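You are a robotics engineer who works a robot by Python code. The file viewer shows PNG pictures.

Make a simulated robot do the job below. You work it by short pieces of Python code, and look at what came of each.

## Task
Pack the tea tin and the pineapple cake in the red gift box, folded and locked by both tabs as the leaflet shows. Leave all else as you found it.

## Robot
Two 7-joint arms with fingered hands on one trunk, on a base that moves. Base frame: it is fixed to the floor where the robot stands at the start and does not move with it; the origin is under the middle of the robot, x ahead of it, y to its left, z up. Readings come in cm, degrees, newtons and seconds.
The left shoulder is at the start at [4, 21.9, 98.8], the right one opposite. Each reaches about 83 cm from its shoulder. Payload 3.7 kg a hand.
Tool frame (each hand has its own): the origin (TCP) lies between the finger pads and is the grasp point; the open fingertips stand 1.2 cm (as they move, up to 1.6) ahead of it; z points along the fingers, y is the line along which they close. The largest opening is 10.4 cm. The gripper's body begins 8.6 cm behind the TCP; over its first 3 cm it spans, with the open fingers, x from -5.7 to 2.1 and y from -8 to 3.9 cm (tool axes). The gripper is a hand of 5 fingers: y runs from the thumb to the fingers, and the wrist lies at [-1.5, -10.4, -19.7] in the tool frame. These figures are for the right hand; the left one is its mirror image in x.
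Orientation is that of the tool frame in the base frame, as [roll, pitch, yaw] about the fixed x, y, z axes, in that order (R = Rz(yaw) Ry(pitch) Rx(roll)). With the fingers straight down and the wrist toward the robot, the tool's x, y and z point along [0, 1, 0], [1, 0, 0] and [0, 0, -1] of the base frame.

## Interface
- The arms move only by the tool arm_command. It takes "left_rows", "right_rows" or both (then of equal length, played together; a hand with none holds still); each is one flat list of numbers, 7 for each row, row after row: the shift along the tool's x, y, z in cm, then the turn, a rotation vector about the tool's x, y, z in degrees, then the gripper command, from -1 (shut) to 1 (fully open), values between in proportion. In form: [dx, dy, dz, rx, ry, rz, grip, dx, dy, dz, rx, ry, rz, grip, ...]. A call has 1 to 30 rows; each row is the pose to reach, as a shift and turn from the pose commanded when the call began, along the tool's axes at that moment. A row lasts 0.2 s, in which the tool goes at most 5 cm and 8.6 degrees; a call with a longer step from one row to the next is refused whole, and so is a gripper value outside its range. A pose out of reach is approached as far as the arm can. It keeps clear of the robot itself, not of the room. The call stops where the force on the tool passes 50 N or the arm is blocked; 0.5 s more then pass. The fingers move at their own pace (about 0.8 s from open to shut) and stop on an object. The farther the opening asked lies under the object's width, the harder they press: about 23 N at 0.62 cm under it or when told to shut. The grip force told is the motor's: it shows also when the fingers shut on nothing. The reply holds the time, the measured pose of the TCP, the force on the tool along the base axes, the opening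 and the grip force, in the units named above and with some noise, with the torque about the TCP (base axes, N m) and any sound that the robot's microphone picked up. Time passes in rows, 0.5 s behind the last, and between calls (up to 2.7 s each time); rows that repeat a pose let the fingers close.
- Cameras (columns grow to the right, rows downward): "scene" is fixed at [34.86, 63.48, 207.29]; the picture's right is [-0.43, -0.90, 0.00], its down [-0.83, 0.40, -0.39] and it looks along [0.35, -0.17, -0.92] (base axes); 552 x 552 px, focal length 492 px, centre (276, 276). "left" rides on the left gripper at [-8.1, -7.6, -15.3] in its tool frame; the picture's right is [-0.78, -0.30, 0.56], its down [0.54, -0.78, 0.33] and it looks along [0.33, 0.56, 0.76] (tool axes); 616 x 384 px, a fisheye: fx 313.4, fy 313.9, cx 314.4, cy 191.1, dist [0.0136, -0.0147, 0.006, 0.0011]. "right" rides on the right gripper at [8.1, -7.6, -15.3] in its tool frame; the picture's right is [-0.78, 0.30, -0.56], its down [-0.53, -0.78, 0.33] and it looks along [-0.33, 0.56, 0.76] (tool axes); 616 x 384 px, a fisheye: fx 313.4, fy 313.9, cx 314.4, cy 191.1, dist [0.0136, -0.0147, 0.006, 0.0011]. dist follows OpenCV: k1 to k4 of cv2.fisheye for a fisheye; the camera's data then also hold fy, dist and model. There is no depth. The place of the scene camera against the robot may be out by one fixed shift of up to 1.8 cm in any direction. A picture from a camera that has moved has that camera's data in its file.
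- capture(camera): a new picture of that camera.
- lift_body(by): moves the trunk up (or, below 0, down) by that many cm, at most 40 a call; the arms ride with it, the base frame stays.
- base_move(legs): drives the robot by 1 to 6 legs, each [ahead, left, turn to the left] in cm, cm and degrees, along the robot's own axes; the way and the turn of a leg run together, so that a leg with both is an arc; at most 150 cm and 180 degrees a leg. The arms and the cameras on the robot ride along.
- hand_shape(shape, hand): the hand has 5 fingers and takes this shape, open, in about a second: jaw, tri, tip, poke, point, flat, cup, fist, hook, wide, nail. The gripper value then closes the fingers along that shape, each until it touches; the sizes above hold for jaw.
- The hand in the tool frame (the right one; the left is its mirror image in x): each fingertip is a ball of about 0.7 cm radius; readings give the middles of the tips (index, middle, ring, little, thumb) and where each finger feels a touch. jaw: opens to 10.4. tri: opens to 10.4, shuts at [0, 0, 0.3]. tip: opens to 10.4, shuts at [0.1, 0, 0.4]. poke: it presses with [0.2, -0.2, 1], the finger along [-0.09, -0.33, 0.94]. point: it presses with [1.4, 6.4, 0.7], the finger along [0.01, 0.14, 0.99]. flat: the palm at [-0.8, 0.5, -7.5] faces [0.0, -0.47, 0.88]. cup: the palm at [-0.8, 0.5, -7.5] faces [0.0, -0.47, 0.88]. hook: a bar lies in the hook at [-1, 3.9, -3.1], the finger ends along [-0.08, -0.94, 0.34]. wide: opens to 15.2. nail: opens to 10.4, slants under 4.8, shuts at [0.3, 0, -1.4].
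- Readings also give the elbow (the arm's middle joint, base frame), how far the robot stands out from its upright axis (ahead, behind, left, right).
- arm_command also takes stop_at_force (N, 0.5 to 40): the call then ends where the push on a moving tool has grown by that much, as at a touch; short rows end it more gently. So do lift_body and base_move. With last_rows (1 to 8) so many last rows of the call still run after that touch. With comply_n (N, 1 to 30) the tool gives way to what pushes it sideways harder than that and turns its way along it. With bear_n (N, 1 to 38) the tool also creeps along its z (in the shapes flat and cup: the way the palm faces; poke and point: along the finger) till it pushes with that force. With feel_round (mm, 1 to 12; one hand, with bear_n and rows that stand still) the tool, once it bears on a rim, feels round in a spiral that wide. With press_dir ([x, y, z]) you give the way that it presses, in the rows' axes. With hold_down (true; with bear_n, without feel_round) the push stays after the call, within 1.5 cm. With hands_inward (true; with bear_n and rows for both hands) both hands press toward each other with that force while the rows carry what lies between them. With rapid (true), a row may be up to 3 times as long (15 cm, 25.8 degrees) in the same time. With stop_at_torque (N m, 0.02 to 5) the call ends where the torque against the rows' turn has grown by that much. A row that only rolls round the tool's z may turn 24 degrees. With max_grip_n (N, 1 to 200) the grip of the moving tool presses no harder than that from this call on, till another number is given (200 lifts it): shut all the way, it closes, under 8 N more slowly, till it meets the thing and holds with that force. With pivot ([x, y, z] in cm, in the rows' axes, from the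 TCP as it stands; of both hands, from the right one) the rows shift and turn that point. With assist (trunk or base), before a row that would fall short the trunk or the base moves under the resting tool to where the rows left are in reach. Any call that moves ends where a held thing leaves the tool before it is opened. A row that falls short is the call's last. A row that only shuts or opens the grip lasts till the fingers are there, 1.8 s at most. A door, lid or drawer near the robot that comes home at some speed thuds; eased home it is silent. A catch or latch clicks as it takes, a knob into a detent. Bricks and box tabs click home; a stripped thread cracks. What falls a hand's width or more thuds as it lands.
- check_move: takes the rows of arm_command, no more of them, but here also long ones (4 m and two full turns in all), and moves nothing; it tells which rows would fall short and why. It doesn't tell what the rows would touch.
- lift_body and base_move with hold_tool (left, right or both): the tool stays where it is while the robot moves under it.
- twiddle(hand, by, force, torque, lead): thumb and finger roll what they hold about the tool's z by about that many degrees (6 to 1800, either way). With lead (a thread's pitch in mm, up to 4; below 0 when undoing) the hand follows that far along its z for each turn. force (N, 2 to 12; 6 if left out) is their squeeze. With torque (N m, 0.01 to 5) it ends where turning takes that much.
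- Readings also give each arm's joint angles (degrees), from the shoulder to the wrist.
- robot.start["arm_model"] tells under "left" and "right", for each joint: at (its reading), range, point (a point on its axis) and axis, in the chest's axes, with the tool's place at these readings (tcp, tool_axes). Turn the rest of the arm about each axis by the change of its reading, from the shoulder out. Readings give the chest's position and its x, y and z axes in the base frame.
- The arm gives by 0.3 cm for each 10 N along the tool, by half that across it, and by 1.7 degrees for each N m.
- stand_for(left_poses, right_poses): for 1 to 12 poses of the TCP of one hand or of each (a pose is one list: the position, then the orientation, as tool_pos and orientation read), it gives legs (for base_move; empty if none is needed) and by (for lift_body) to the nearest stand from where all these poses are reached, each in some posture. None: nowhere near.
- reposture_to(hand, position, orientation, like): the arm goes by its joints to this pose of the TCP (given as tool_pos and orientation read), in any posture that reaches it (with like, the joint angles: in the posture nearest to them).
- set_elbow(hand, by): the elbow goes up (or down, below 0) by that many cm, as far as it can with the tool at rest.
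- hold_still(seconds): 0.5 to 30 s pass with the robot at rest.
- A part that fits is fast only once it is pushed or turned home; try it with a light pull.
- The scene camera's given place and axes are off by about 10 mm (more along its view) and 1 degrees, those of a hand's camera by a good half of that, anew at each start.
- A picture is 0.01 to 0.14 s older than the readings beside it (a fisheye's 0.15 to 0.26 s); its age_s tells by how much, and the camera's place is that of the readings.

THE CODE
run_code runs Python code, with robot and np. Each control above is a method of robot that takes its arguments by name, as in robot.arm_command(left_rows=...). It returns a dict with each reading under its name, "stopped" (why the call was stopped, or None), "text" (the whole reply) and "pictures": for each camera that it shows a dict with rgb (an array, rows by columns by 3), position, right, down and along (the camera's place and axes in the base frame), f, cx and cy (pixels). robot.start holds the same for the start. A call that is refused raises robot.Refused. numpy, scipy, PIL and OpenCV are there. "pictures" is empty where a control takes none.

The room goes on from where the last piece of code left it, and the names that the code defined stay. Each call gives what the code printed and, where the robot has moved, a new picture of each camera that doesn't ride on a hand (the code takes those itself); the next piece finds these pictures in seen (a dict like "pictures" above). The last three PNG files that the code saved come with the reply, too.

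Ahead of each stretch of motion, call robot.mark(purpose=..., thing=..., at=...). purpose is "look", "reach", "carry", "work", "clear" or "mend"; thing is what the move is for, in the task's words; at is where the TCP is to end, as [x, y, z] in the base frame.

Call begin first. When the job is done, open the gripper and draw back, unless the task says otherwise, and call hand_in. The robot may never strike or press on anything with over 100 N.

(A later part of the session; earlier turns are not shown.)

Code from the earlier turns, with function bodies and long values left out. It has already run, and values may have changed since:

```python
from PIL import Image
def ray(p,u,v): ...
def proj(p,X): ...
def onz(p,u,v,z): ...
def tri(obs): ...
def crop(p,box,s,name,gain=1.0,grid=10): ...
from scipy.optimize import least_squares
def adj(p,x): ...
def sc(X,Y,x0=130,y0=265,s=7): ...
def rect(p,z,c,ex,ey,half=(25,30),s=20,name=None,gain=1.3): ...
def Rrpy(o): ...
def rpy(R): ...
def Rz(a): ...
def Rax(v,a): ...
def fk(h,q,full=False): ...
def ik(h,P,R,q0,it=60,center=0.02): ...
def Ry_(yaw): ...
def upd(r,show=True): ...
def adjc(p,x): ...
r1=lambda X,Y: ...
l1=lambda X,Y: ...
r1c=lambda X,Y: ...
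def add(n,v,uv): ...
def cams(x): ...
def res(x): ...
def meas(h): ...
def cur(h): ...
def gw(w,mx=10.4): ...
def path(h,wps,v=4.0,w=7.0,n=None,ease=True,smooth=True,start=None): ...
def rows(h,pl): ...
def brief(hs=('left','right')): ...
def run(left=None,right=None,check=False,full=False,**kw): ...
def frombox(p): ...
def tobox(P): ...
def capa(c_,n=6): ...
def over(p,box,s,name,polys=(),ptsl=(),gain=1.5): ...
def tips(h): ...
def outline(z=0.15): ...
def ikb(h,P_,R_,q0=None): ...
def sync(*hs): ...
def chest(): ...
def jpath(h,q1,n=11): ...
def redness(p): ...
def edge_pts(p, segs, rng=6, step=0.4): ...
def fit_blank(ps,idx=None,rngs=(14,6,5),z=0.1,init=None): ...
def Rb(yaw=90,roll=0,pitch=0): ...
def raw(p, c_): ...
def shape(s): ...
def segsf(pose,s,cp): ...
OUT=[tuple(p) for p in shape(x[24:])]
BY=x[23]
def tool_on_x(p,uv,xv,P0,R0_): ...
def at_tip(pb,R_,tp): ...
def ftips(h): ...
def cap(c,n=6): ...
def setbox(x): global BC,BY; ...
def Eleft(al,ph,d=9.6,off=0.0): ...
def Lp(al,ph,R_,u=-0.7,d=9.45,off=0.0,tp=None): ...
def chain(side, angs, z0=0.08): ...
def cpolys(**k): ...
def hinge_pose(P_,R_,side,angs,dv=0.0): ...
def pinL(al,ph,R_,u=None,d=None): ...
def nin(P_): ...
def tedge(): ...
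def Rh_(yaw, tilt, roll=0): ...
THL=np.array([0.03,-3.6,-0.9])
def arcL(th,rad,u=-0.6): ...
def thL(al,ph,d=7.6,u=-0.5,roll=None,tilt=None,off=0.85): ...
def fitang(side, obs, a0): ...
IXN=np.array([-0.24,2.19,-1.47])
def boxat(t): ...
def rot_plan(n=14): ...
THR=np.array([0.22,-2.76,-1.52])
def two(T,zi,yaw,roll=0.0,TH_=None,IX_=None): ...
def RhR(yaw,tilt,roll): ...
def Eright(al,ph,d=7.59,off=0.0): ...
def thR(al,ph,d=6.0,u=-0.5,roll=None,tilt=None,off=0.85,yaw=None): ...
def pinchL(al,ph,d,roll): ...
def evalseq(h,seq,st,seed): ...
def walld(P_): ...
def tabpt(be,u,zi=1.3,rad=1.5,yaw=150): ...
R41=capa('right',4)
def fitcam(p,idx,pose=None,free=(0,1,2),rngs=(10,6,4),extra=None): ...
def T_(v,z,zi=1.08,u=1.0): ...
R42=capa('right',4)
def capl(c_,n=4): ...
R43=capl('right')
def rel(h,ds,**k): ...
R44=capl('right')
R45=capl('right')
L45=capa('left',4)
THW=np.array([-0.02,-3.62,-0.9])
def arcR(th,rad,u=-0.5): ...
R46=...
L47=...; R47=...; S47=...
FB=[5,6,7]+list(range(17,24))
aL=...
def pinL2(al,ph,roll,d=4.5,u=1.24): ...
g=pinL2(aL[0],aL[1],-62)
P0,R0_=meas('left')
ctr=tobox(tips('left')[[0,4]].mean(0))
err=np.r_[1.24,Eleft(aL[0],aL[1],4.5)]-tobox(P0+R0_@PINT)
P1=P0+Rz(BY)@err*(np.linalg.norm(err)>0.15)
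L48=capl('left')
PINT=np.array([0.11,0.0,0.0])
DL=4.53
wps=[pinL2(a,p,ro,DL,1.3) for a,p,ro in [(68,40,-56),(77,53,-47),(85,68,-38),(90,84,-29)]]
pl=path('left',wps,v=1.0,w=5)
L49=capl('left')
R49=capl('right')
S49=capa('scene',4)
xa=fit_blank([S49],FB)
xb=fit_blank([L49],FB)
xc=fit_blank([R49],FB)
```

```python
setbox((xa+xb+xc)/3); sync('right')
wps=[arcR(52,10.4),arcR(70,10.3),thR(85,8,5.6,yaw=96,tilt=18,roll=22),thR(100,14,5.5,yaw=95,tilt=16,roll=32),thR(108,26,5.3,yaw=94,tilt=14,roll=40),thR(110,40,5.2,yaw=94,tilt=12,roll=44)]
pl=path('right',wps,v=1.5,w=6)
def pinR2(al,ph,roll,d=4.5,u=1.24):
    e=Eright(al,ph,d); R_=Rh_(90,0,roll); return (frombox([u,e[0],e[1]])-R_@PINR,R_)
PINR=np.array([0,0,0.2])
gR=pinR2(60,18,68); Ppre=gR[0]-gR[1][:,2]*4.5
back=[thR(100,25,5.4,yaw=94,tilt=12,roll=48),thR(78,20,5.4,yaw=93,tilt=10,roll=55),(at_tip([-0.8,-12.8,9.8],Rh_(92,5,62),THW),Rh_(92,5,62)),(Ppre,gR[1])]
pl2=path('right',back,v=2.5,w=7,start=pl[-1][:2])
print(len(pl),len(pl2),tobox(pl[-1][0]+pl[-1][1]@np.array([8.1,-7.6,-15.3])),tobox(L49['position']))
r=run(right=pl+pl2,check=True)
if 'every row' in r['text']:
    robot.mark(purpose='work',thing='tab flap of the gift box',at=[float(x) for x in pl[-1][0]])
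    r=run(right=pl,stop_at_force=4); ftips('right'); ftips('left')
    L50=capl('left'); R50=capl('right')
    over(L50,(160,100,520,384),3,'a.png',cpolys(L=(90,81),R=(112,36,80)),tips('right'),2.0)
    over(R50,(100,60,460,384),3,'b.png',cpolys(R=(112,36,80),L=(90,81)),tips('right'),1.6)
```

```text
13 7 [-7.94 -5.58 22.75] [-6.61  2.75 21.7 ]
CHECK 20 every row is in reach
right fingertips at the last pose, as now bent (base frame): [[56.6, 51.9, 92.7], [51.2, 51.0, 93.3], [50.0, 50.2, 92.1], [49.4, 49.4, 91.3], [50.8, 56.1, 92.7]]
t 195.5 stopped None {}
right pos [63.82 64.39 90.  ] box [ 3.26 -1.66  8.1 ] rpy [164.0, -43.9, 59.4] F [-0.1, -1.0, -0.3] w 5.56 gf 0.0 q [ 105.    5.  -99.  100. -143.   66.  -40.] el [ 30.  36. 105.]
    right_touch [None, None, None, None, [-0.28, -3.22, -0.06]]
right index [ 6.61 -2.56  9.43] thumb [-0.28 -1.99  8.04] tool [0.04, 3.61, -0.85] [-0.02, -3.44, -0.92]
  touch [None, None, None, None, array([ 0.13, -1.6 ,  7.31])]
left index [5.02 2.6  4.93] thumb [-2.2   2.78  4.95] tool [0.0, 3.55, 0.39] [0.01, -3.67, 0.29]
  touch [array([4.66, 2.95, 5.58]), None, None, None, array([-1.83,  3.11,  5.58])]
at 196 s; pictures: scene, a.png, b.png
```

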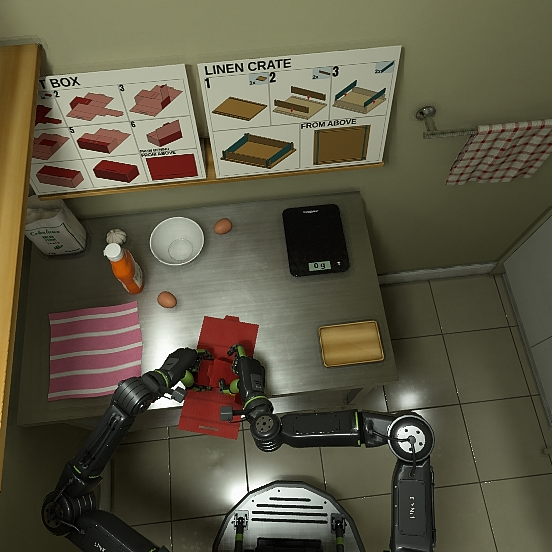

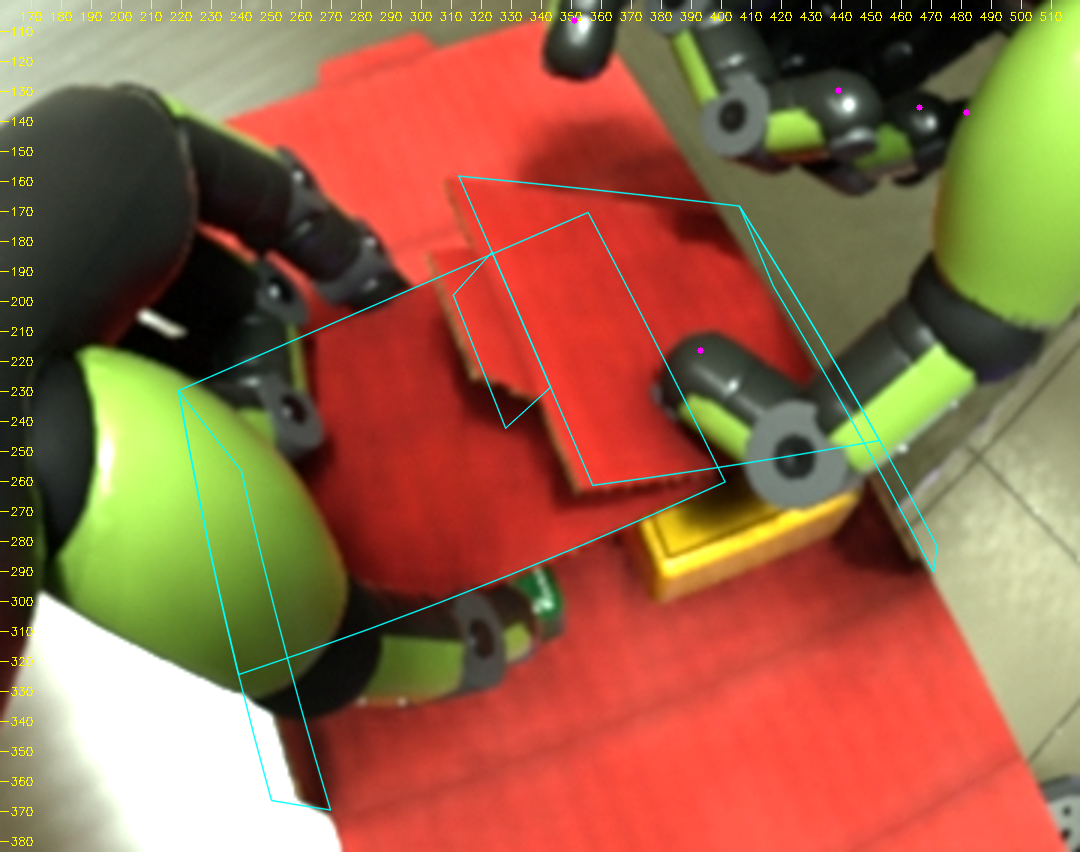

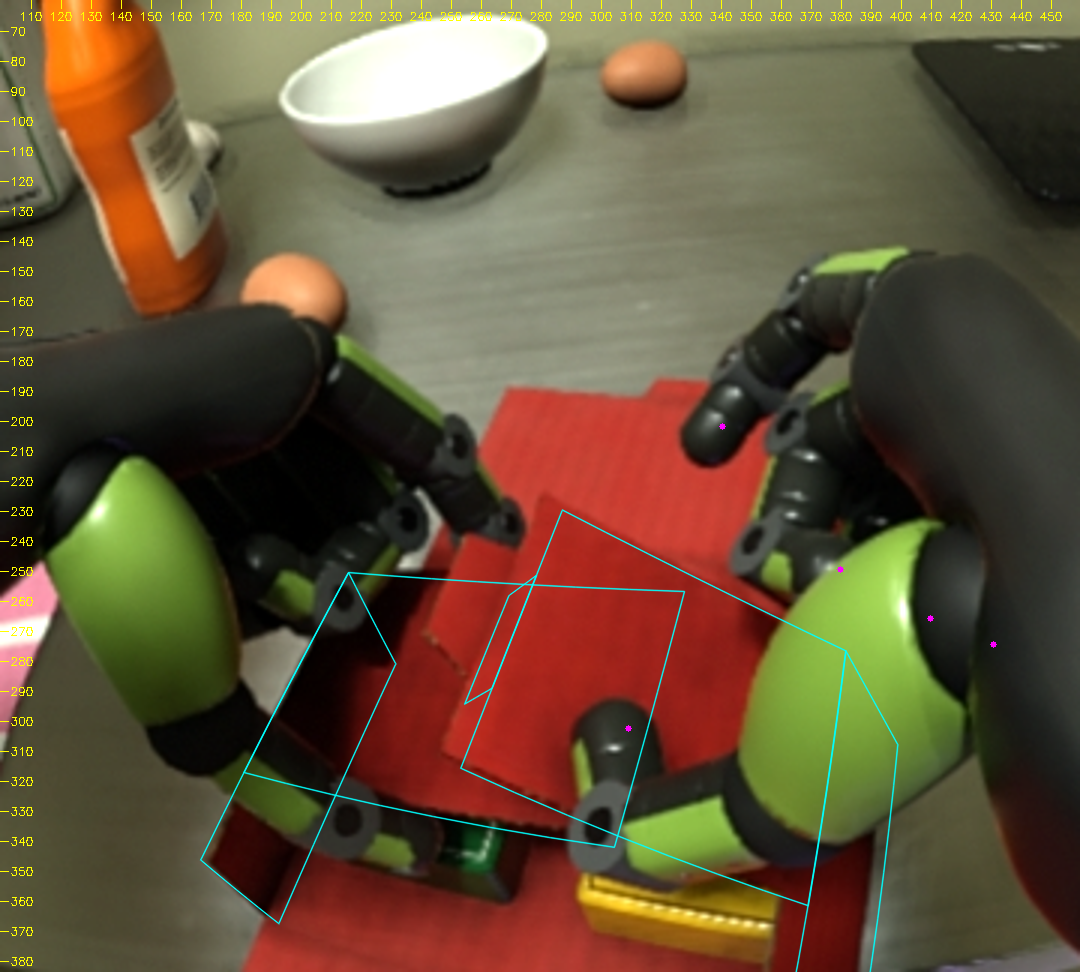

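```python
import inspect
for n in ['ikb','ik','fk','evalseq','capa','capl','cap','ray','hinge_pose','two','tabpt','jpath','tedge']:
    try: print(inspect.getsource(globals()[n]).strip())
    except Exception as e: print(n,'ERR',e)
print(back); print(PINR,PINT,gR,Ppre); print(OUT); print(THW,THL,THR,IXN)
L51=capl('left'); R51=capl('right'); S51=capl('scene') 
Image.fromarray(np.clip(L51['rgb']*1.3,0,255).astype(np.uint8)).resize((1232,768),Image.BICUBIC).save('a.png')
Image.fromarray(np.clip(R51['rgb']*1.3,0,255).astype(np.uint8)).resize((1232,768),Image.BICUBIC).save('b.png')
crop(S51,(130,265,270,405),7,'c.png',1.3)
```

```text
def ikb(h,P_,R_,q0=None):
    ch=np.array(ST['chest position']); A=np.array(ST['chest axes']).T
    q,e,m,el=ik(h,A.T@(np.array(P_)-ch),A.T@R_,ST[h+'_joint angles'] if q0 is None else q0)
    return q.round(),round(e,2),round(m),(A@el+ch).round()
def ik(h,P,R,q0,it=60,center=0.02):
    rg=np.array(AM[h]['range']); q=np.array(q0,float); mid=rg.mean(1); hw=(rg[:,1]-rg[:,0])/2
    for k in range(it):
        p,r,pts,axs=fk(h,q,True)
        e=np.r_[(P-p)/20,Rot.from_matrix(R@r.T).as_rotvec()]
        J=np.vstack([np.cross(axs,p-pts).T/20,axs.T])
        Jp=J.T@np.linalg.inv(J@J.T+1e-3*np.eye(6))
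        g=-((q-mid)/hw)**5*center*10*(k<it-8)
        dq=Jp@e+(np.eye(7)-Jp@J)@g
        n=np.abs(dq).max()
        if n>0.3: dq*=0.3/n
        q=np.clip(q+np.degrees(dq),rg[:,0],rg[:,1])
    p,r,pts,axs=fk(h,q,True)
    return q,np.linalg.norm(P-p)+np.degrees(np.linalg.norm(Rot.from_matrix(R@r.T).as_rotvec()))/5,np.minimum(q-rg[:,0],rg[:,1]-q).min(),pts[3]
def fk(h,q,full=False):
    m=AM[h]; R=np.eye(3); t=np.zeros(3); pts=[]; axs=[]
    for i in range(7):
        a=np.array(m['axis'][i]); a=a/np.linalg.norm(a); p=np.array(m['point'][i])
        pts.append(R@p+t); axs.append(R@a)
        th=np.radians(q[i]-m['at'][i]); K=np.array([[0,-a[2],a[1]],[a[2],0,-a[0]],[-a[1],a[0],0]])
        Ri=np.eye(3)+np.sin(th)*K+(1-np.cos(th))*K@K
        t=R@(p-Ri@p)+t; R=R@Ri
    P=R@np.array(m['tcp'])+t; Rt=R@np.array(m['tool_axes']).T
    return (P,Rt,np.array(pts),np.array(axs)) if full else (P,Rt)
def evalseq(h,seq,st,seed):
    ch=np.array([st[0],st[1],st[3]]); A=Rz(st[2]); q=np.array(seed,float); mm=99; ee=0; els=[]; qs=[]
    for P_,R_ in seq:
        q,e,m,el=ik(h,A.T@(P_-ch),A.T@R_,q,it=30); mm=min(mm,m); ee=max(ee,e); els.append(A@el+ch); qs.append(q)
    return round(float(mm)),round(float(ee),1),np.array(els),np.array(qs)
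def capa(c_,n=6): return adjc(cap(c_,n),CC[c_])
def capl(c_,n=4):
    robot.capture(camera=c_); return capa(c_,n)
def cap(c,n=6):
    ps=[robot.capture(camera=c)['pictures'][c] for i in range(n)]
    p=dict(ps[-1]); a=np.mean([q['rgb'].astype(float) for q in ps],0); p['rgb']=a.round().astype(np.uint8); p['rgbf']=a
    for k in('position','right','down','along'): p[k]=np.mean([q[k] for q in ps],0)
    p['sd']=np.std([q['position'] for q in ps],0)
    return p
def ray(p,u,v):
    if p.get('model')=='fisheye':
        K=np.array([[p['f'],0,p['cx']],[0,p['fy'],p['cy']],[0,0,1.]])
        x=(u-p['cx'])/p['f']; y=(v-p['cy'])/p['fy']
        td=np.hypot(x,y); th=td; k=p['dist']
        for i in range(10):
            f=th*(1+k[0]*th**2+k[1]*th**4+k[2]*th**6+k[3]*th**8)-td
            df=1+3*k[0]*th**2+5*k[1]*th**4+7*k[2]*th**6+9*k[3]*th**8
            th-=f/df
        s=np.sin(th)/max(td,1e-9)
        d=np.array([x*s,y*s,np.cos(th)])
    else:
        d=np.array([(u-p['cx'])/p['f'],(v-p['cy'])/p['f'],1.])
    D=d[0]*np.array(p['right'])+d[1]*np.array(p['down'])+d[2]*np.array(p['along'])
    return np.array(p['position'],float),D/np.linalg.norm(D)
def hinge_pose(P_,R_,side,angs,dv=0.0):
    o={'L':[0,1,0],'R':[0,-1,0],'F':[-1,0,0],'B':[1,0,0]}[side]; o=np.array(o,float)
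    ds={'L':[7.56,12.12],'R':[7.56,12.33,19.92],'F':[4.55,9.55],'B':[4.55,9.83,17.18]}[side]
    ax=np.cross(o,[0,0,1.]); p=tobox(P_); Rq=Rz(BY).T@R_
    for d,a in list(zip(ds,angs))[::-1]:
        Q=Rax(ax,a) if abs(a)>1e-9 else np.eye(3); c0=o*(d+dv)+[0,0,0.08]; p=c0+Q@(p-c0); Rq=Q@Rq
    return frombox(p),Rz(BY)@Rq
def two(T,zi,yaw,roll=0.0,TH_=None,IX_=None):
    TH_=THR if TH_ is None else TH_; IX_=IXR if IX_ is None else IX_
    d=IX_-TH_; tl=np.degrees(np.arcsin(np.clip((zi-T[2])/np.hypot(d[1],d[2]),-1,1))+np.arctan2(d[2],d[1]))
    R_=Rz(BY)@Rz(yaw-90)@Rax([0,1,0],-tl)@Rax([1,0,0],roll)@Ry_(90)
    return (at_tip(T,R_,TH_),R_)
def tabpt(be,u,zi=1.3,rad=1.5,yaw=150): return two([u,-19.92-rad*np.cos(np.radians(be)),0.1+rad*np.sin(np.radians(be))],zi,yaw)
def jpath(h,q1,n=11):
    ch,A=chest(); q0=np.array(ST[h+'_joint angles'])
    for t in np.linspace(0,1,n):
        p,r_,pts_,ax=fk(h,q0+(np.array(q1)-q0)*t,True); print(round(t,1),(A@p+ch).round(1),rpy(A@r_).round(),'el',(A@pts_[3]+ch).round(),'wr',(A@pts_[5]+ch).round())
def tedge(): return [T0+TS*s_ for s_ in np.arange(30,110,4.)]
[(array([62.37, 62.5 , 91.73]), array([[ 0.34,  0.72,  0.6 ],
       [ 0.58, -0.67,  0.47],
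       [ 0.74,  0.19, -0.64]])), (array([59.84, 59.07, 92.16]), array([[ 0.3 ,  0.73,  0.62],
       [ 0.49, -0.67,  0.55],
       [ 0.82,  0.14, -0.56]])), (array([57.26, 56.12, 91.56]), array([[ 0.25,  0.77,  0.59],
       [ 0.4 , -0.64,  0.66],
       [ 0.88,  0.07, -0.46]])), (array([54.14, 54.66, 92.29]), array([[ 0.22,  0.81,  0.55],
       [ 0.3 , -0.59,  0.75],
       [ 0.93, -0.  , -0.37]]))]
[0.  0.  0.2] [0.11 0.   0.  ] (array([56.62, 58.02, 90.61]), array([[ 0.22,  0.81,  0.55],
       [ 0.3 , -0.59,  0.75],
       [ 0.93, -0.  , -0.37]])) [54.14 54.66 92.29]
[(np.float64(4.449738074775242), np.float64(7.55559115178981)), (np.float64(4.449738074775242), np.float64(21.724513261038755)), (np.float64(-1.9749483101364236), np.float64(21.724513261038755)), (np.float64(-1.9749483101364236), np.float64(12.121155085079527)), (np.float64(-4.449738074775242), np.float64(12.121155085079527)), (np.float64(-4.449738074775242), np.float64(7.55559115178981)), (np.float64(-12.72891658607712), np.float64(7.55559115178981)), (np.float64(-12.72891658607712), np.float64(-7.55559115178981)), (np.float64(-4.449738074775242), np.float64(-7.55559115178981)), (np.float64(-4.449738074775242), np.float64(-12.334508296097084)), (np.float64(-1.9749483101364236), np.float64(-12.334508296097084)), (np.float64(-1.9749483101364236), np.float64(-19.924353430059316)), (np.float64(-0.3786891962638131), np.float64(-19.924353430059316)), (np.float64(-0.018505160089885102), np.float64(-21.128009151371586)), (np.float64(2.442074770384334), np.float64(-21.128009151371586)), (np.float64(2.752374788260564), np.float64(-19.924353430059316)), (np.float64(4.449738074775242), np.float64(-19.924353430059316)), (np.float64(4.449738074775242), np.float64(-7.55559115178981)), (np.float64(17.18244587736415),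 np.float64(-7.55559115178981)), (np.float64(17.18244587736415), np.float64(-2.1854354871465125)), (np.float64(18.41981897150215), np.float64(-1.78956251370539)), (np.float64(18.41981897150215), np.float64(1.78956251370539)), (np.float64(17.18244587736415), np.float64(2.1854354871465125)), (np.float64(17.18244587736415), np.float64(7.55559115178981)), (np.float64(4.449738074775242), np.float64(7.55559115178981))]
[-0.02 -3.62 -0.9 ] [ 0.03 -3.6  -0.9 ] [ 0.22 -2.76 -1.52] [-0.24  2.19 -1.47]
at 196 s; pictures: a.png, b.png, c.png
```

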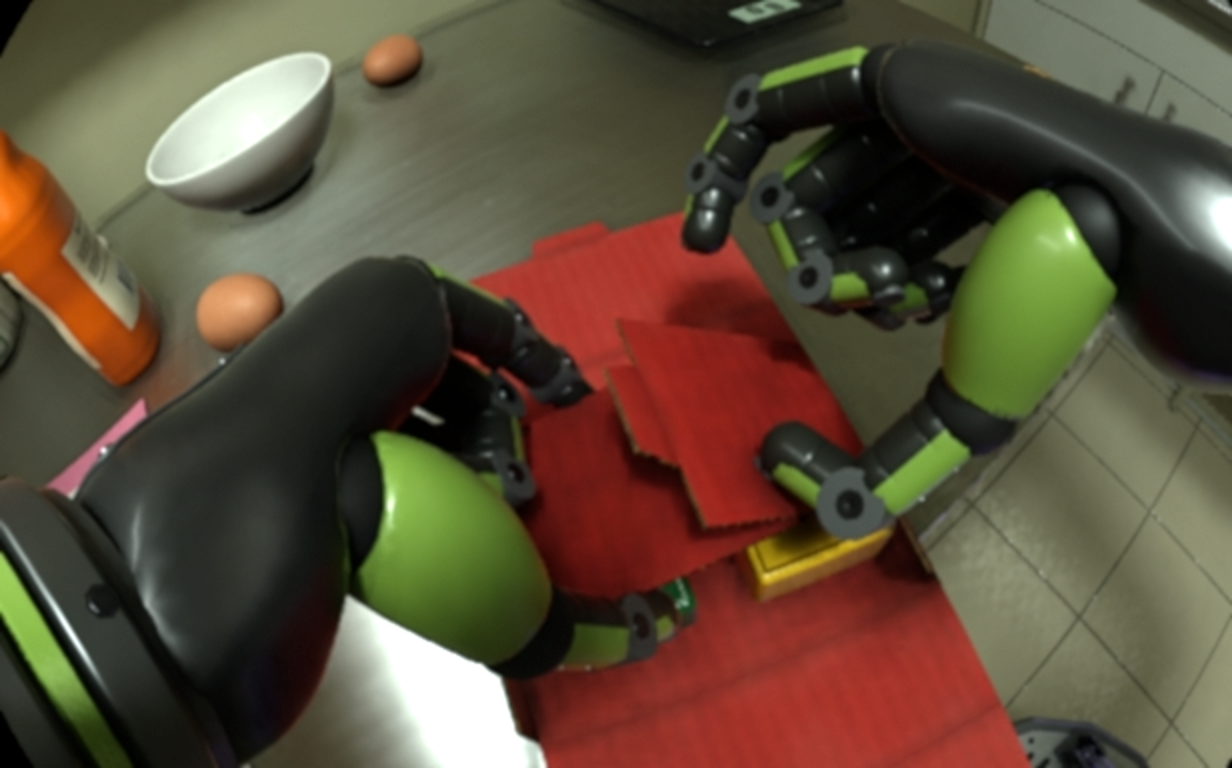

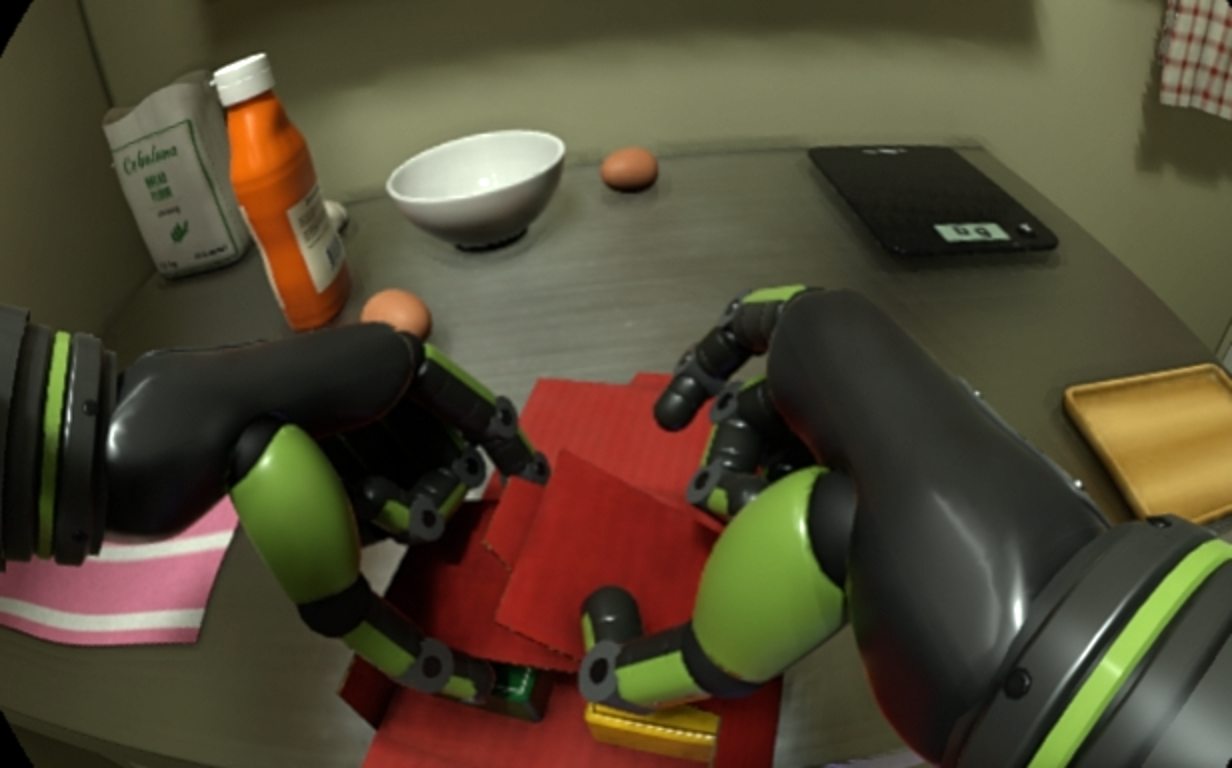

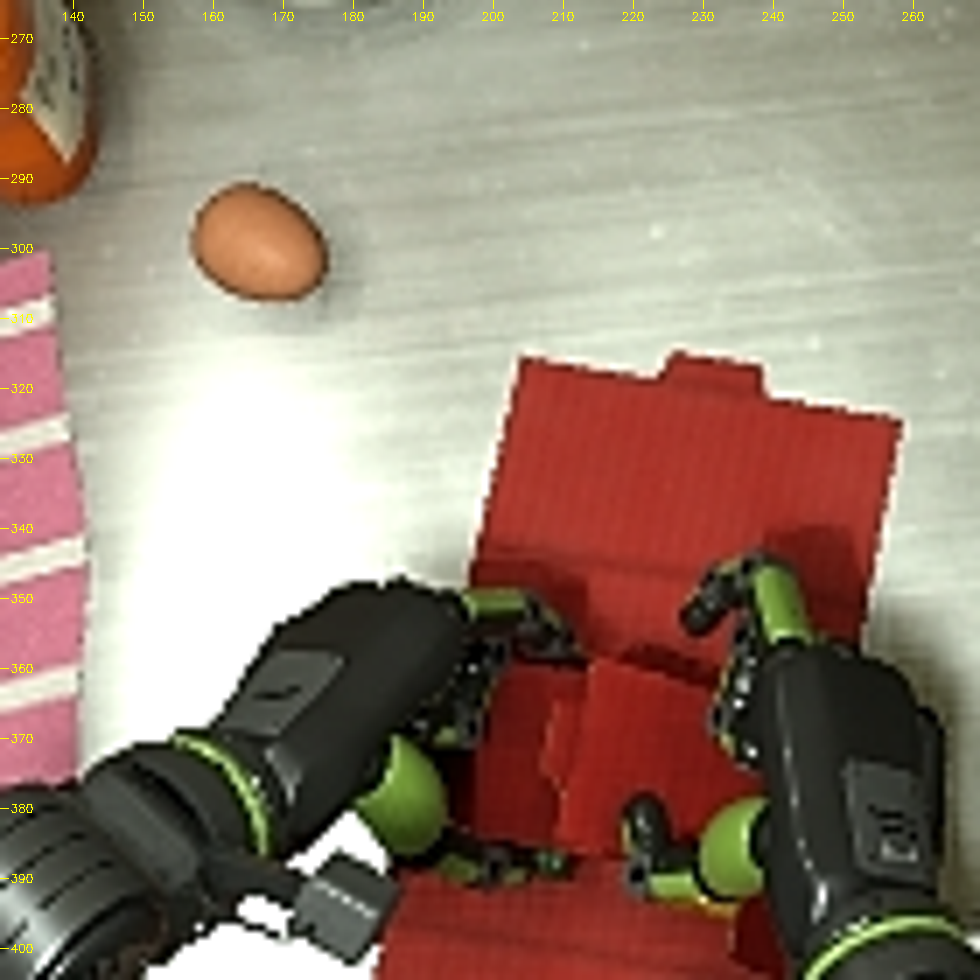

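```python
crop(L51,(285,145,385,275),7,'a.png',1.6); crop(R51,(220,210,320,340),7,'b.png',1.8)
h2=lambda x,y:(x/2-0.25,y/2-0.25)
for nm,a,b in [('flap far',(619,319),(562,451)),('flap near',(703,527),(497,621)),('root far',(636,366),(545,484)),('root near',(680,467),(512,570)),('tip far',(607,368),(513,479)),('tip near',(637,453),(482,541))]:
    X,e=tri([(L51,*h2(*a)),(R51,*h2(*b))]); print(nm,tobox(X),e)
brief(); ftips('left'); ftips('right')
```

```text
flap far [4.13 0.91 9.05] [0.11, 0.11]
flap near [-1.93  0.95  8.72] [0.11, 0.11]
root far [2.57 0.97 9.11] [0.19, 0.19]
root near [-0.48  0.94  9.06] [0.14, 0.14]
tip far [2.23 1.74 9.73] [0.1, 0.1]
tip near [-0.16  1.79  9.76] [0.14, 0.14]
left pos [65.05 69.09 87.14] box [1.47 2.85 5.24] rpy [179.4, 29.5, 52.4] F [0.7, 0.3, -0.4] w 5.81 gf 3.6 q [ 64.  63. -44. 106.  88. -68.  37.] el [ 50. 107.  91.]
    left_touch [[-0.02, 3.19, -0.34], None, None, None, [-0.01, -3.3, -0.42]]
right pos [63.82 64.39 90.  ] box [ 3.26 -1.66  8.1 ] rpy [164.0, -43.9, 59.4] F [-0.1, -1.0, -0.3] w 5.56 gf 0.0 q [ 105.    5.  -99.  100. -143.   66.  -40.] el [ 30.  36. 105.]
    right_touch [None, None, None, None, [-0.28, -3.22, -0.06]]
left index [5.02 2.6  4.93] thumb [-2.2   2.78  4.95] tool [0.0, 3.55, 0.39] [0.01, -3.67, 0.29]
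  touch [array([4.66, 2.95, 5.58]), None, None, None, array([-1.83,  3.11,  5.58])]
right index [ 6.61 -2.56  9.43] thumb [-0.28 -1.99  8.04] tool [0.04, 3.61, -0.85] [-0.02, -3.44, -0.92]
  touch [None, None, None, None, array([ 0.13, -1.6 ,  7.31])]
at 196 s; pictures: a.png, b.png
```

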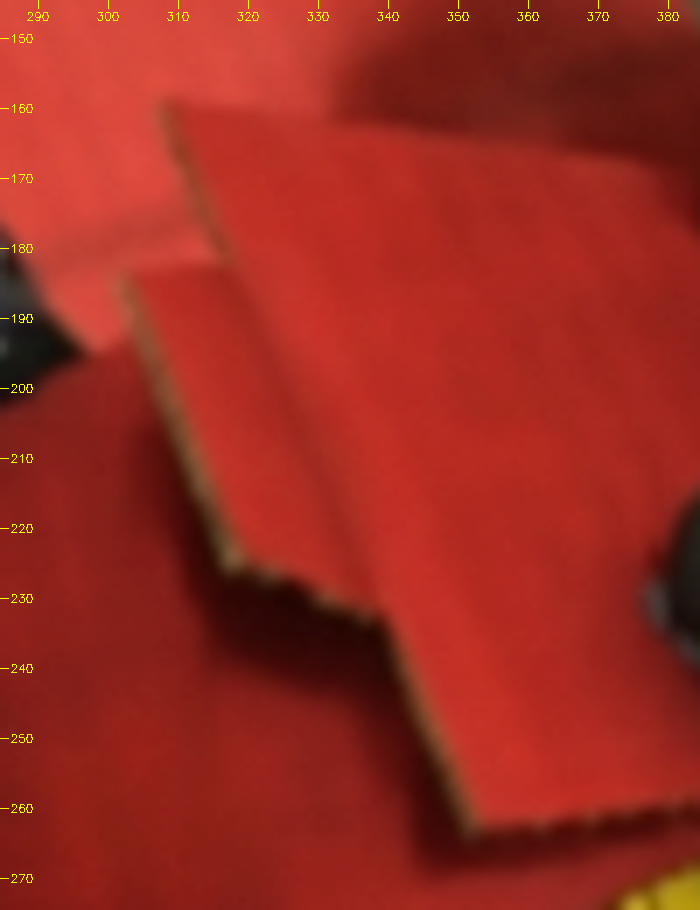

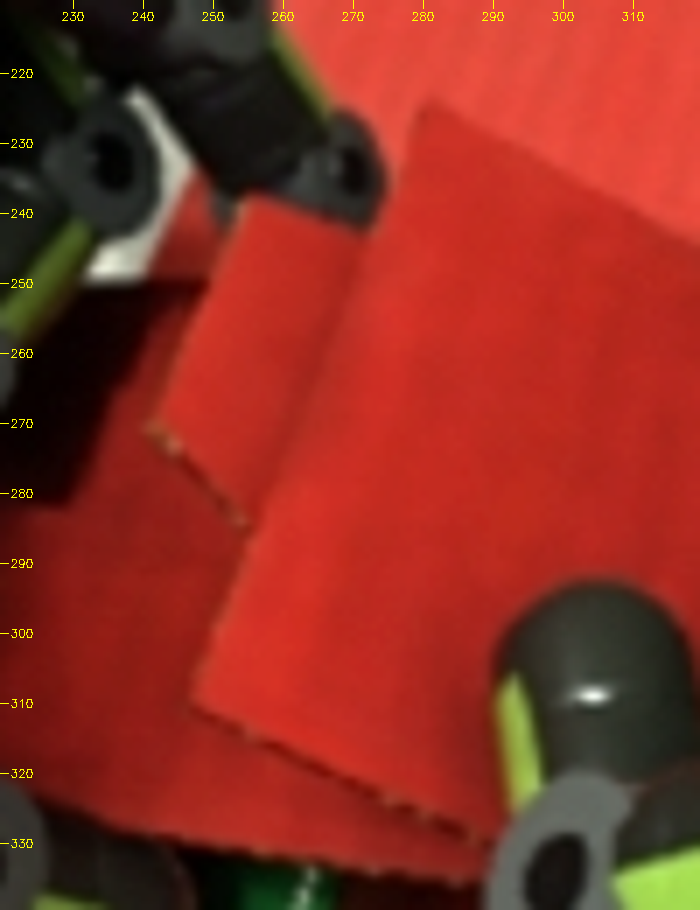

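```python
def rpts(a):
    al,ph,be=np.radians(a); h=np.array([-(7.56+4.77*np.cos(al)),0.08+4.77*np.sin(al)]); e=h+7.59*np.array([-np.cos(al+ph),np.sin(al+ph)]); t=e+1.21*np.array([-np.cos(al+ph+be),np.sin(al+ph+be)])
    return np.array([[4.45,*e],[-1.97,*e],[2.75,*e],[-0.38,*e],[2.44,*t],[-0.02,*t]])
ul=np.array([sc(165,100,285,145),sc(472,832,285,145),sc(232,258,285,145),sc(385,612,285,145),sc(122,272,285,145),sc(228,566,285,145)])
ur=np.array([sc(428,100,220,210),sc(192,705,220,210),sc(365,235,220,210),sc(246,522,220,210),sc(250,195,220,210),sc(150,428,220,210)])
for i in range(6):
    X,e=tri([(L51,*ul[i]),(R51,*ur[i])]); print(tobox(X),e)
def f(x):
    Q=np.array([frombox(p) for p in rpts(x[:3])])
    return np.r_[(proj(L51,Q)-ul-x[3:5]).ravel(),(proj(R51,Q)-ur-x[5:7]).ravel(),x[3:]/3]
for b0 in (0,40,80):
    s=least_squares(f,[115,33,b0,0,0,0,0]); print(s.x,np.abs(s.fun).mean(),s.fun.round(1))
print(tobox(L51['position']),tobox(R51['position']))
Image.fromarray(np.clip(R46['rgb']*1.4,0,255).astype(np.uint8)).resize((1232,768),Image.BICUBIC).save('a.png')
Image.fromarray(np.clip(R45['rgb']*1.4,0,255).astype(np.uint8)).resize((1232,768),Image.BICUBIC).save('b.png')
Image.fromarray(np.clip(R47['rgb']*1.4,0,255).astype(np.uint8)).resize((1232,768),Image.BICUBIC).save('c.png')
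```

```text
[4.23 0.95 9.05] [0.14, 0.14]
[-2.01  0.94  8.89] [0.1, 0.1]
[2.53 0.97 9.15] [0.12, 0.12]
[-0.51  0.96  9.2 ] [0.11, 0.11]
[2.24 1.8  9.83] [0.13, 0.13]
[-0.09  1.83  9.68] [0.1, 0.1]
[119.21  25.3   -6.21  -1.07  -0.51   1.59   3.73] 0.5584889509366496 [ 0.1 -0.1  0.2 -0.5  0.4  0.6  0.1  1.  -0.9 -0.4 -0.  -0.6  0.2  0.  -0.9 -0.7  1.1  0.6  1.   1.5 -0.3 -0.2 -1.  -0.8 -0.4 -0.2  0.5  1.2]
[119.21  25.3   -6.21  -1.07  -0.51   1.59   3.73] 0.5584889869316323 [ 0.1 -0.1  0.2 -0.5  0.4  0.6  0.1  1.  -0.9 -0.4 -0.  -0.6  0.2  0.  -0.9 -0.7  1.1  0.6  1.   1.5 -0.3 -0.2 -1.  -0.8 -0.4 -0.2  0.5  1.2]
[119.21  25.3   -6.21  -1.07  -0.51   1.59   3.73] 0.5584885788947994 [ 0.1 -0.1  0.2 -0.5  0.4  0.6  0.1  1.  -0.9 -0.4 -0.  -0.6  0.2  0.  -0.9 -0.7  1.1  0.6  1.   1.5 -0.3 -0.2 -1.  -0.8 -0.4 -0.2  0.5  1.2]
[-6.59  2.81 21.71] [-8.24 -5.73 23.58]
at 196 s; pictures: a.png, b.png, c.png
```

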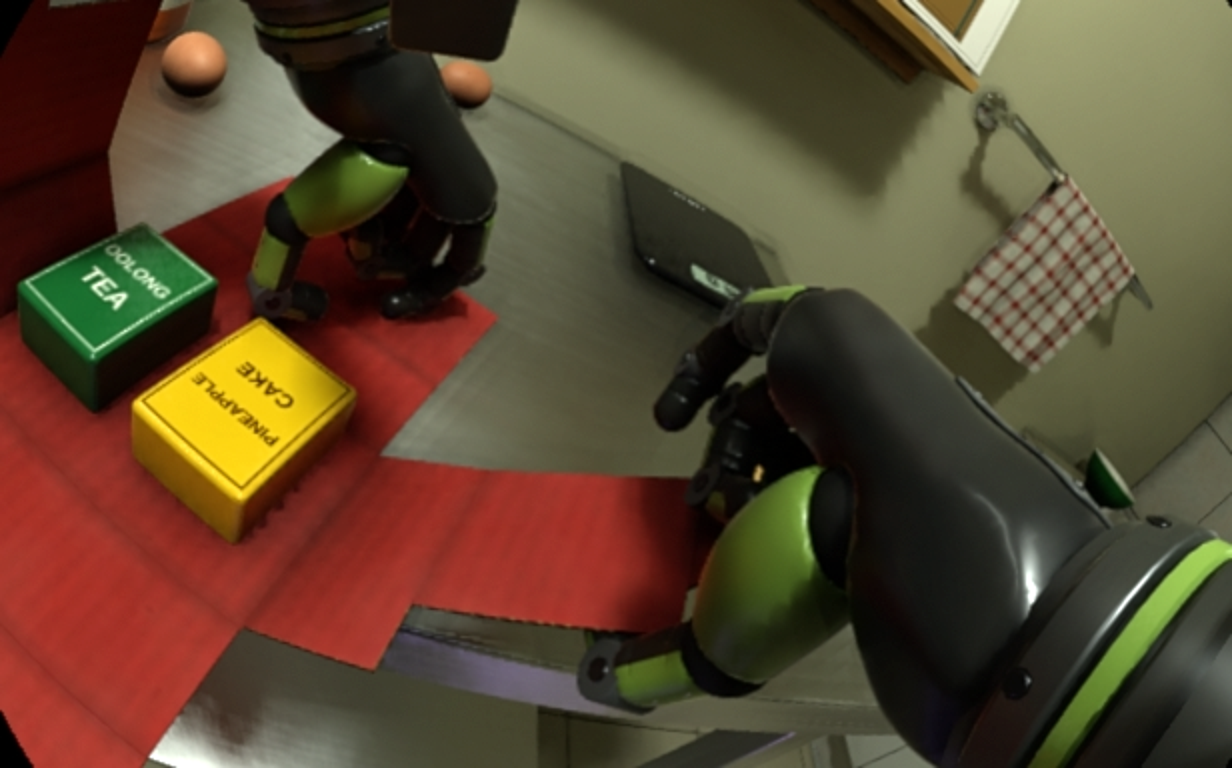

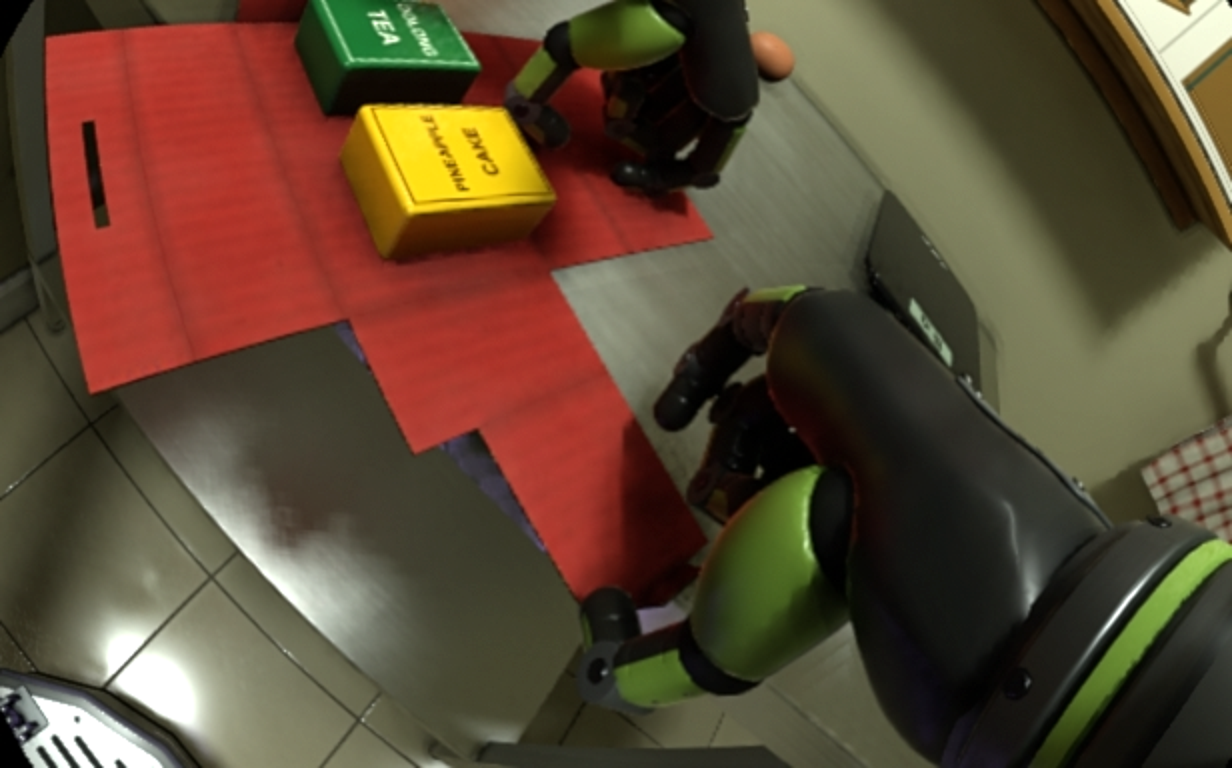

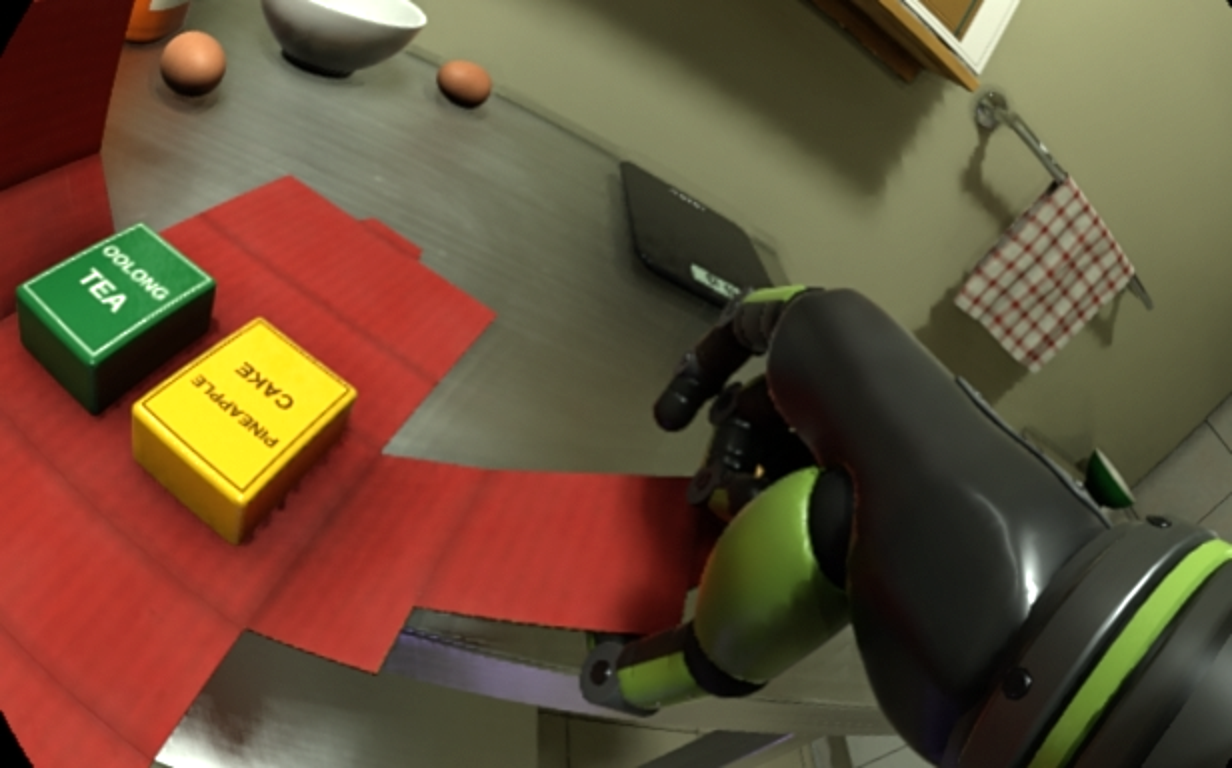

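```python
def tile(items,name,cols=2):
    ims=[]
    for p,box,s_,g in items:
        crop(p,box,s_,'t.png',g); ims.append(Image.open('t.png').copy())
    W_=max(i.size[0] for i in ims); H_=max(i.size[1] for i in ims); o=Image.new('RGB',(W_*cols,H_*((len(ims)+cols-1)//cols)))
    for k,i in enumerate(ims): o.paste(i,((k%cols)*W_,(k//cols)*H_))
    o.save(name)
bx=(265,210,385,330)
tile([(R41,bx,5,2.5),(R42,bx,5,2.5),(R43,bx,5,2.5),(R44,bx,5,2.5),(R45,bx,5,3.0),(R46,bx,5,2.5)],'a.png',3)
Image.fromarray(np.clip(L45['rgb']*1.4,0,255).astype(np.uint8)).resize((1232,768),Image.BICUBIC).save('b.png')
Image.fromarray(np.clip(L49['rgb']*1.4,0,255).astype(np.uint8)).resize((1232,768),Image.BICUBIC).save('c.png')
```

```text
at 196 s; pictures: a.png, b.png, c.png
```

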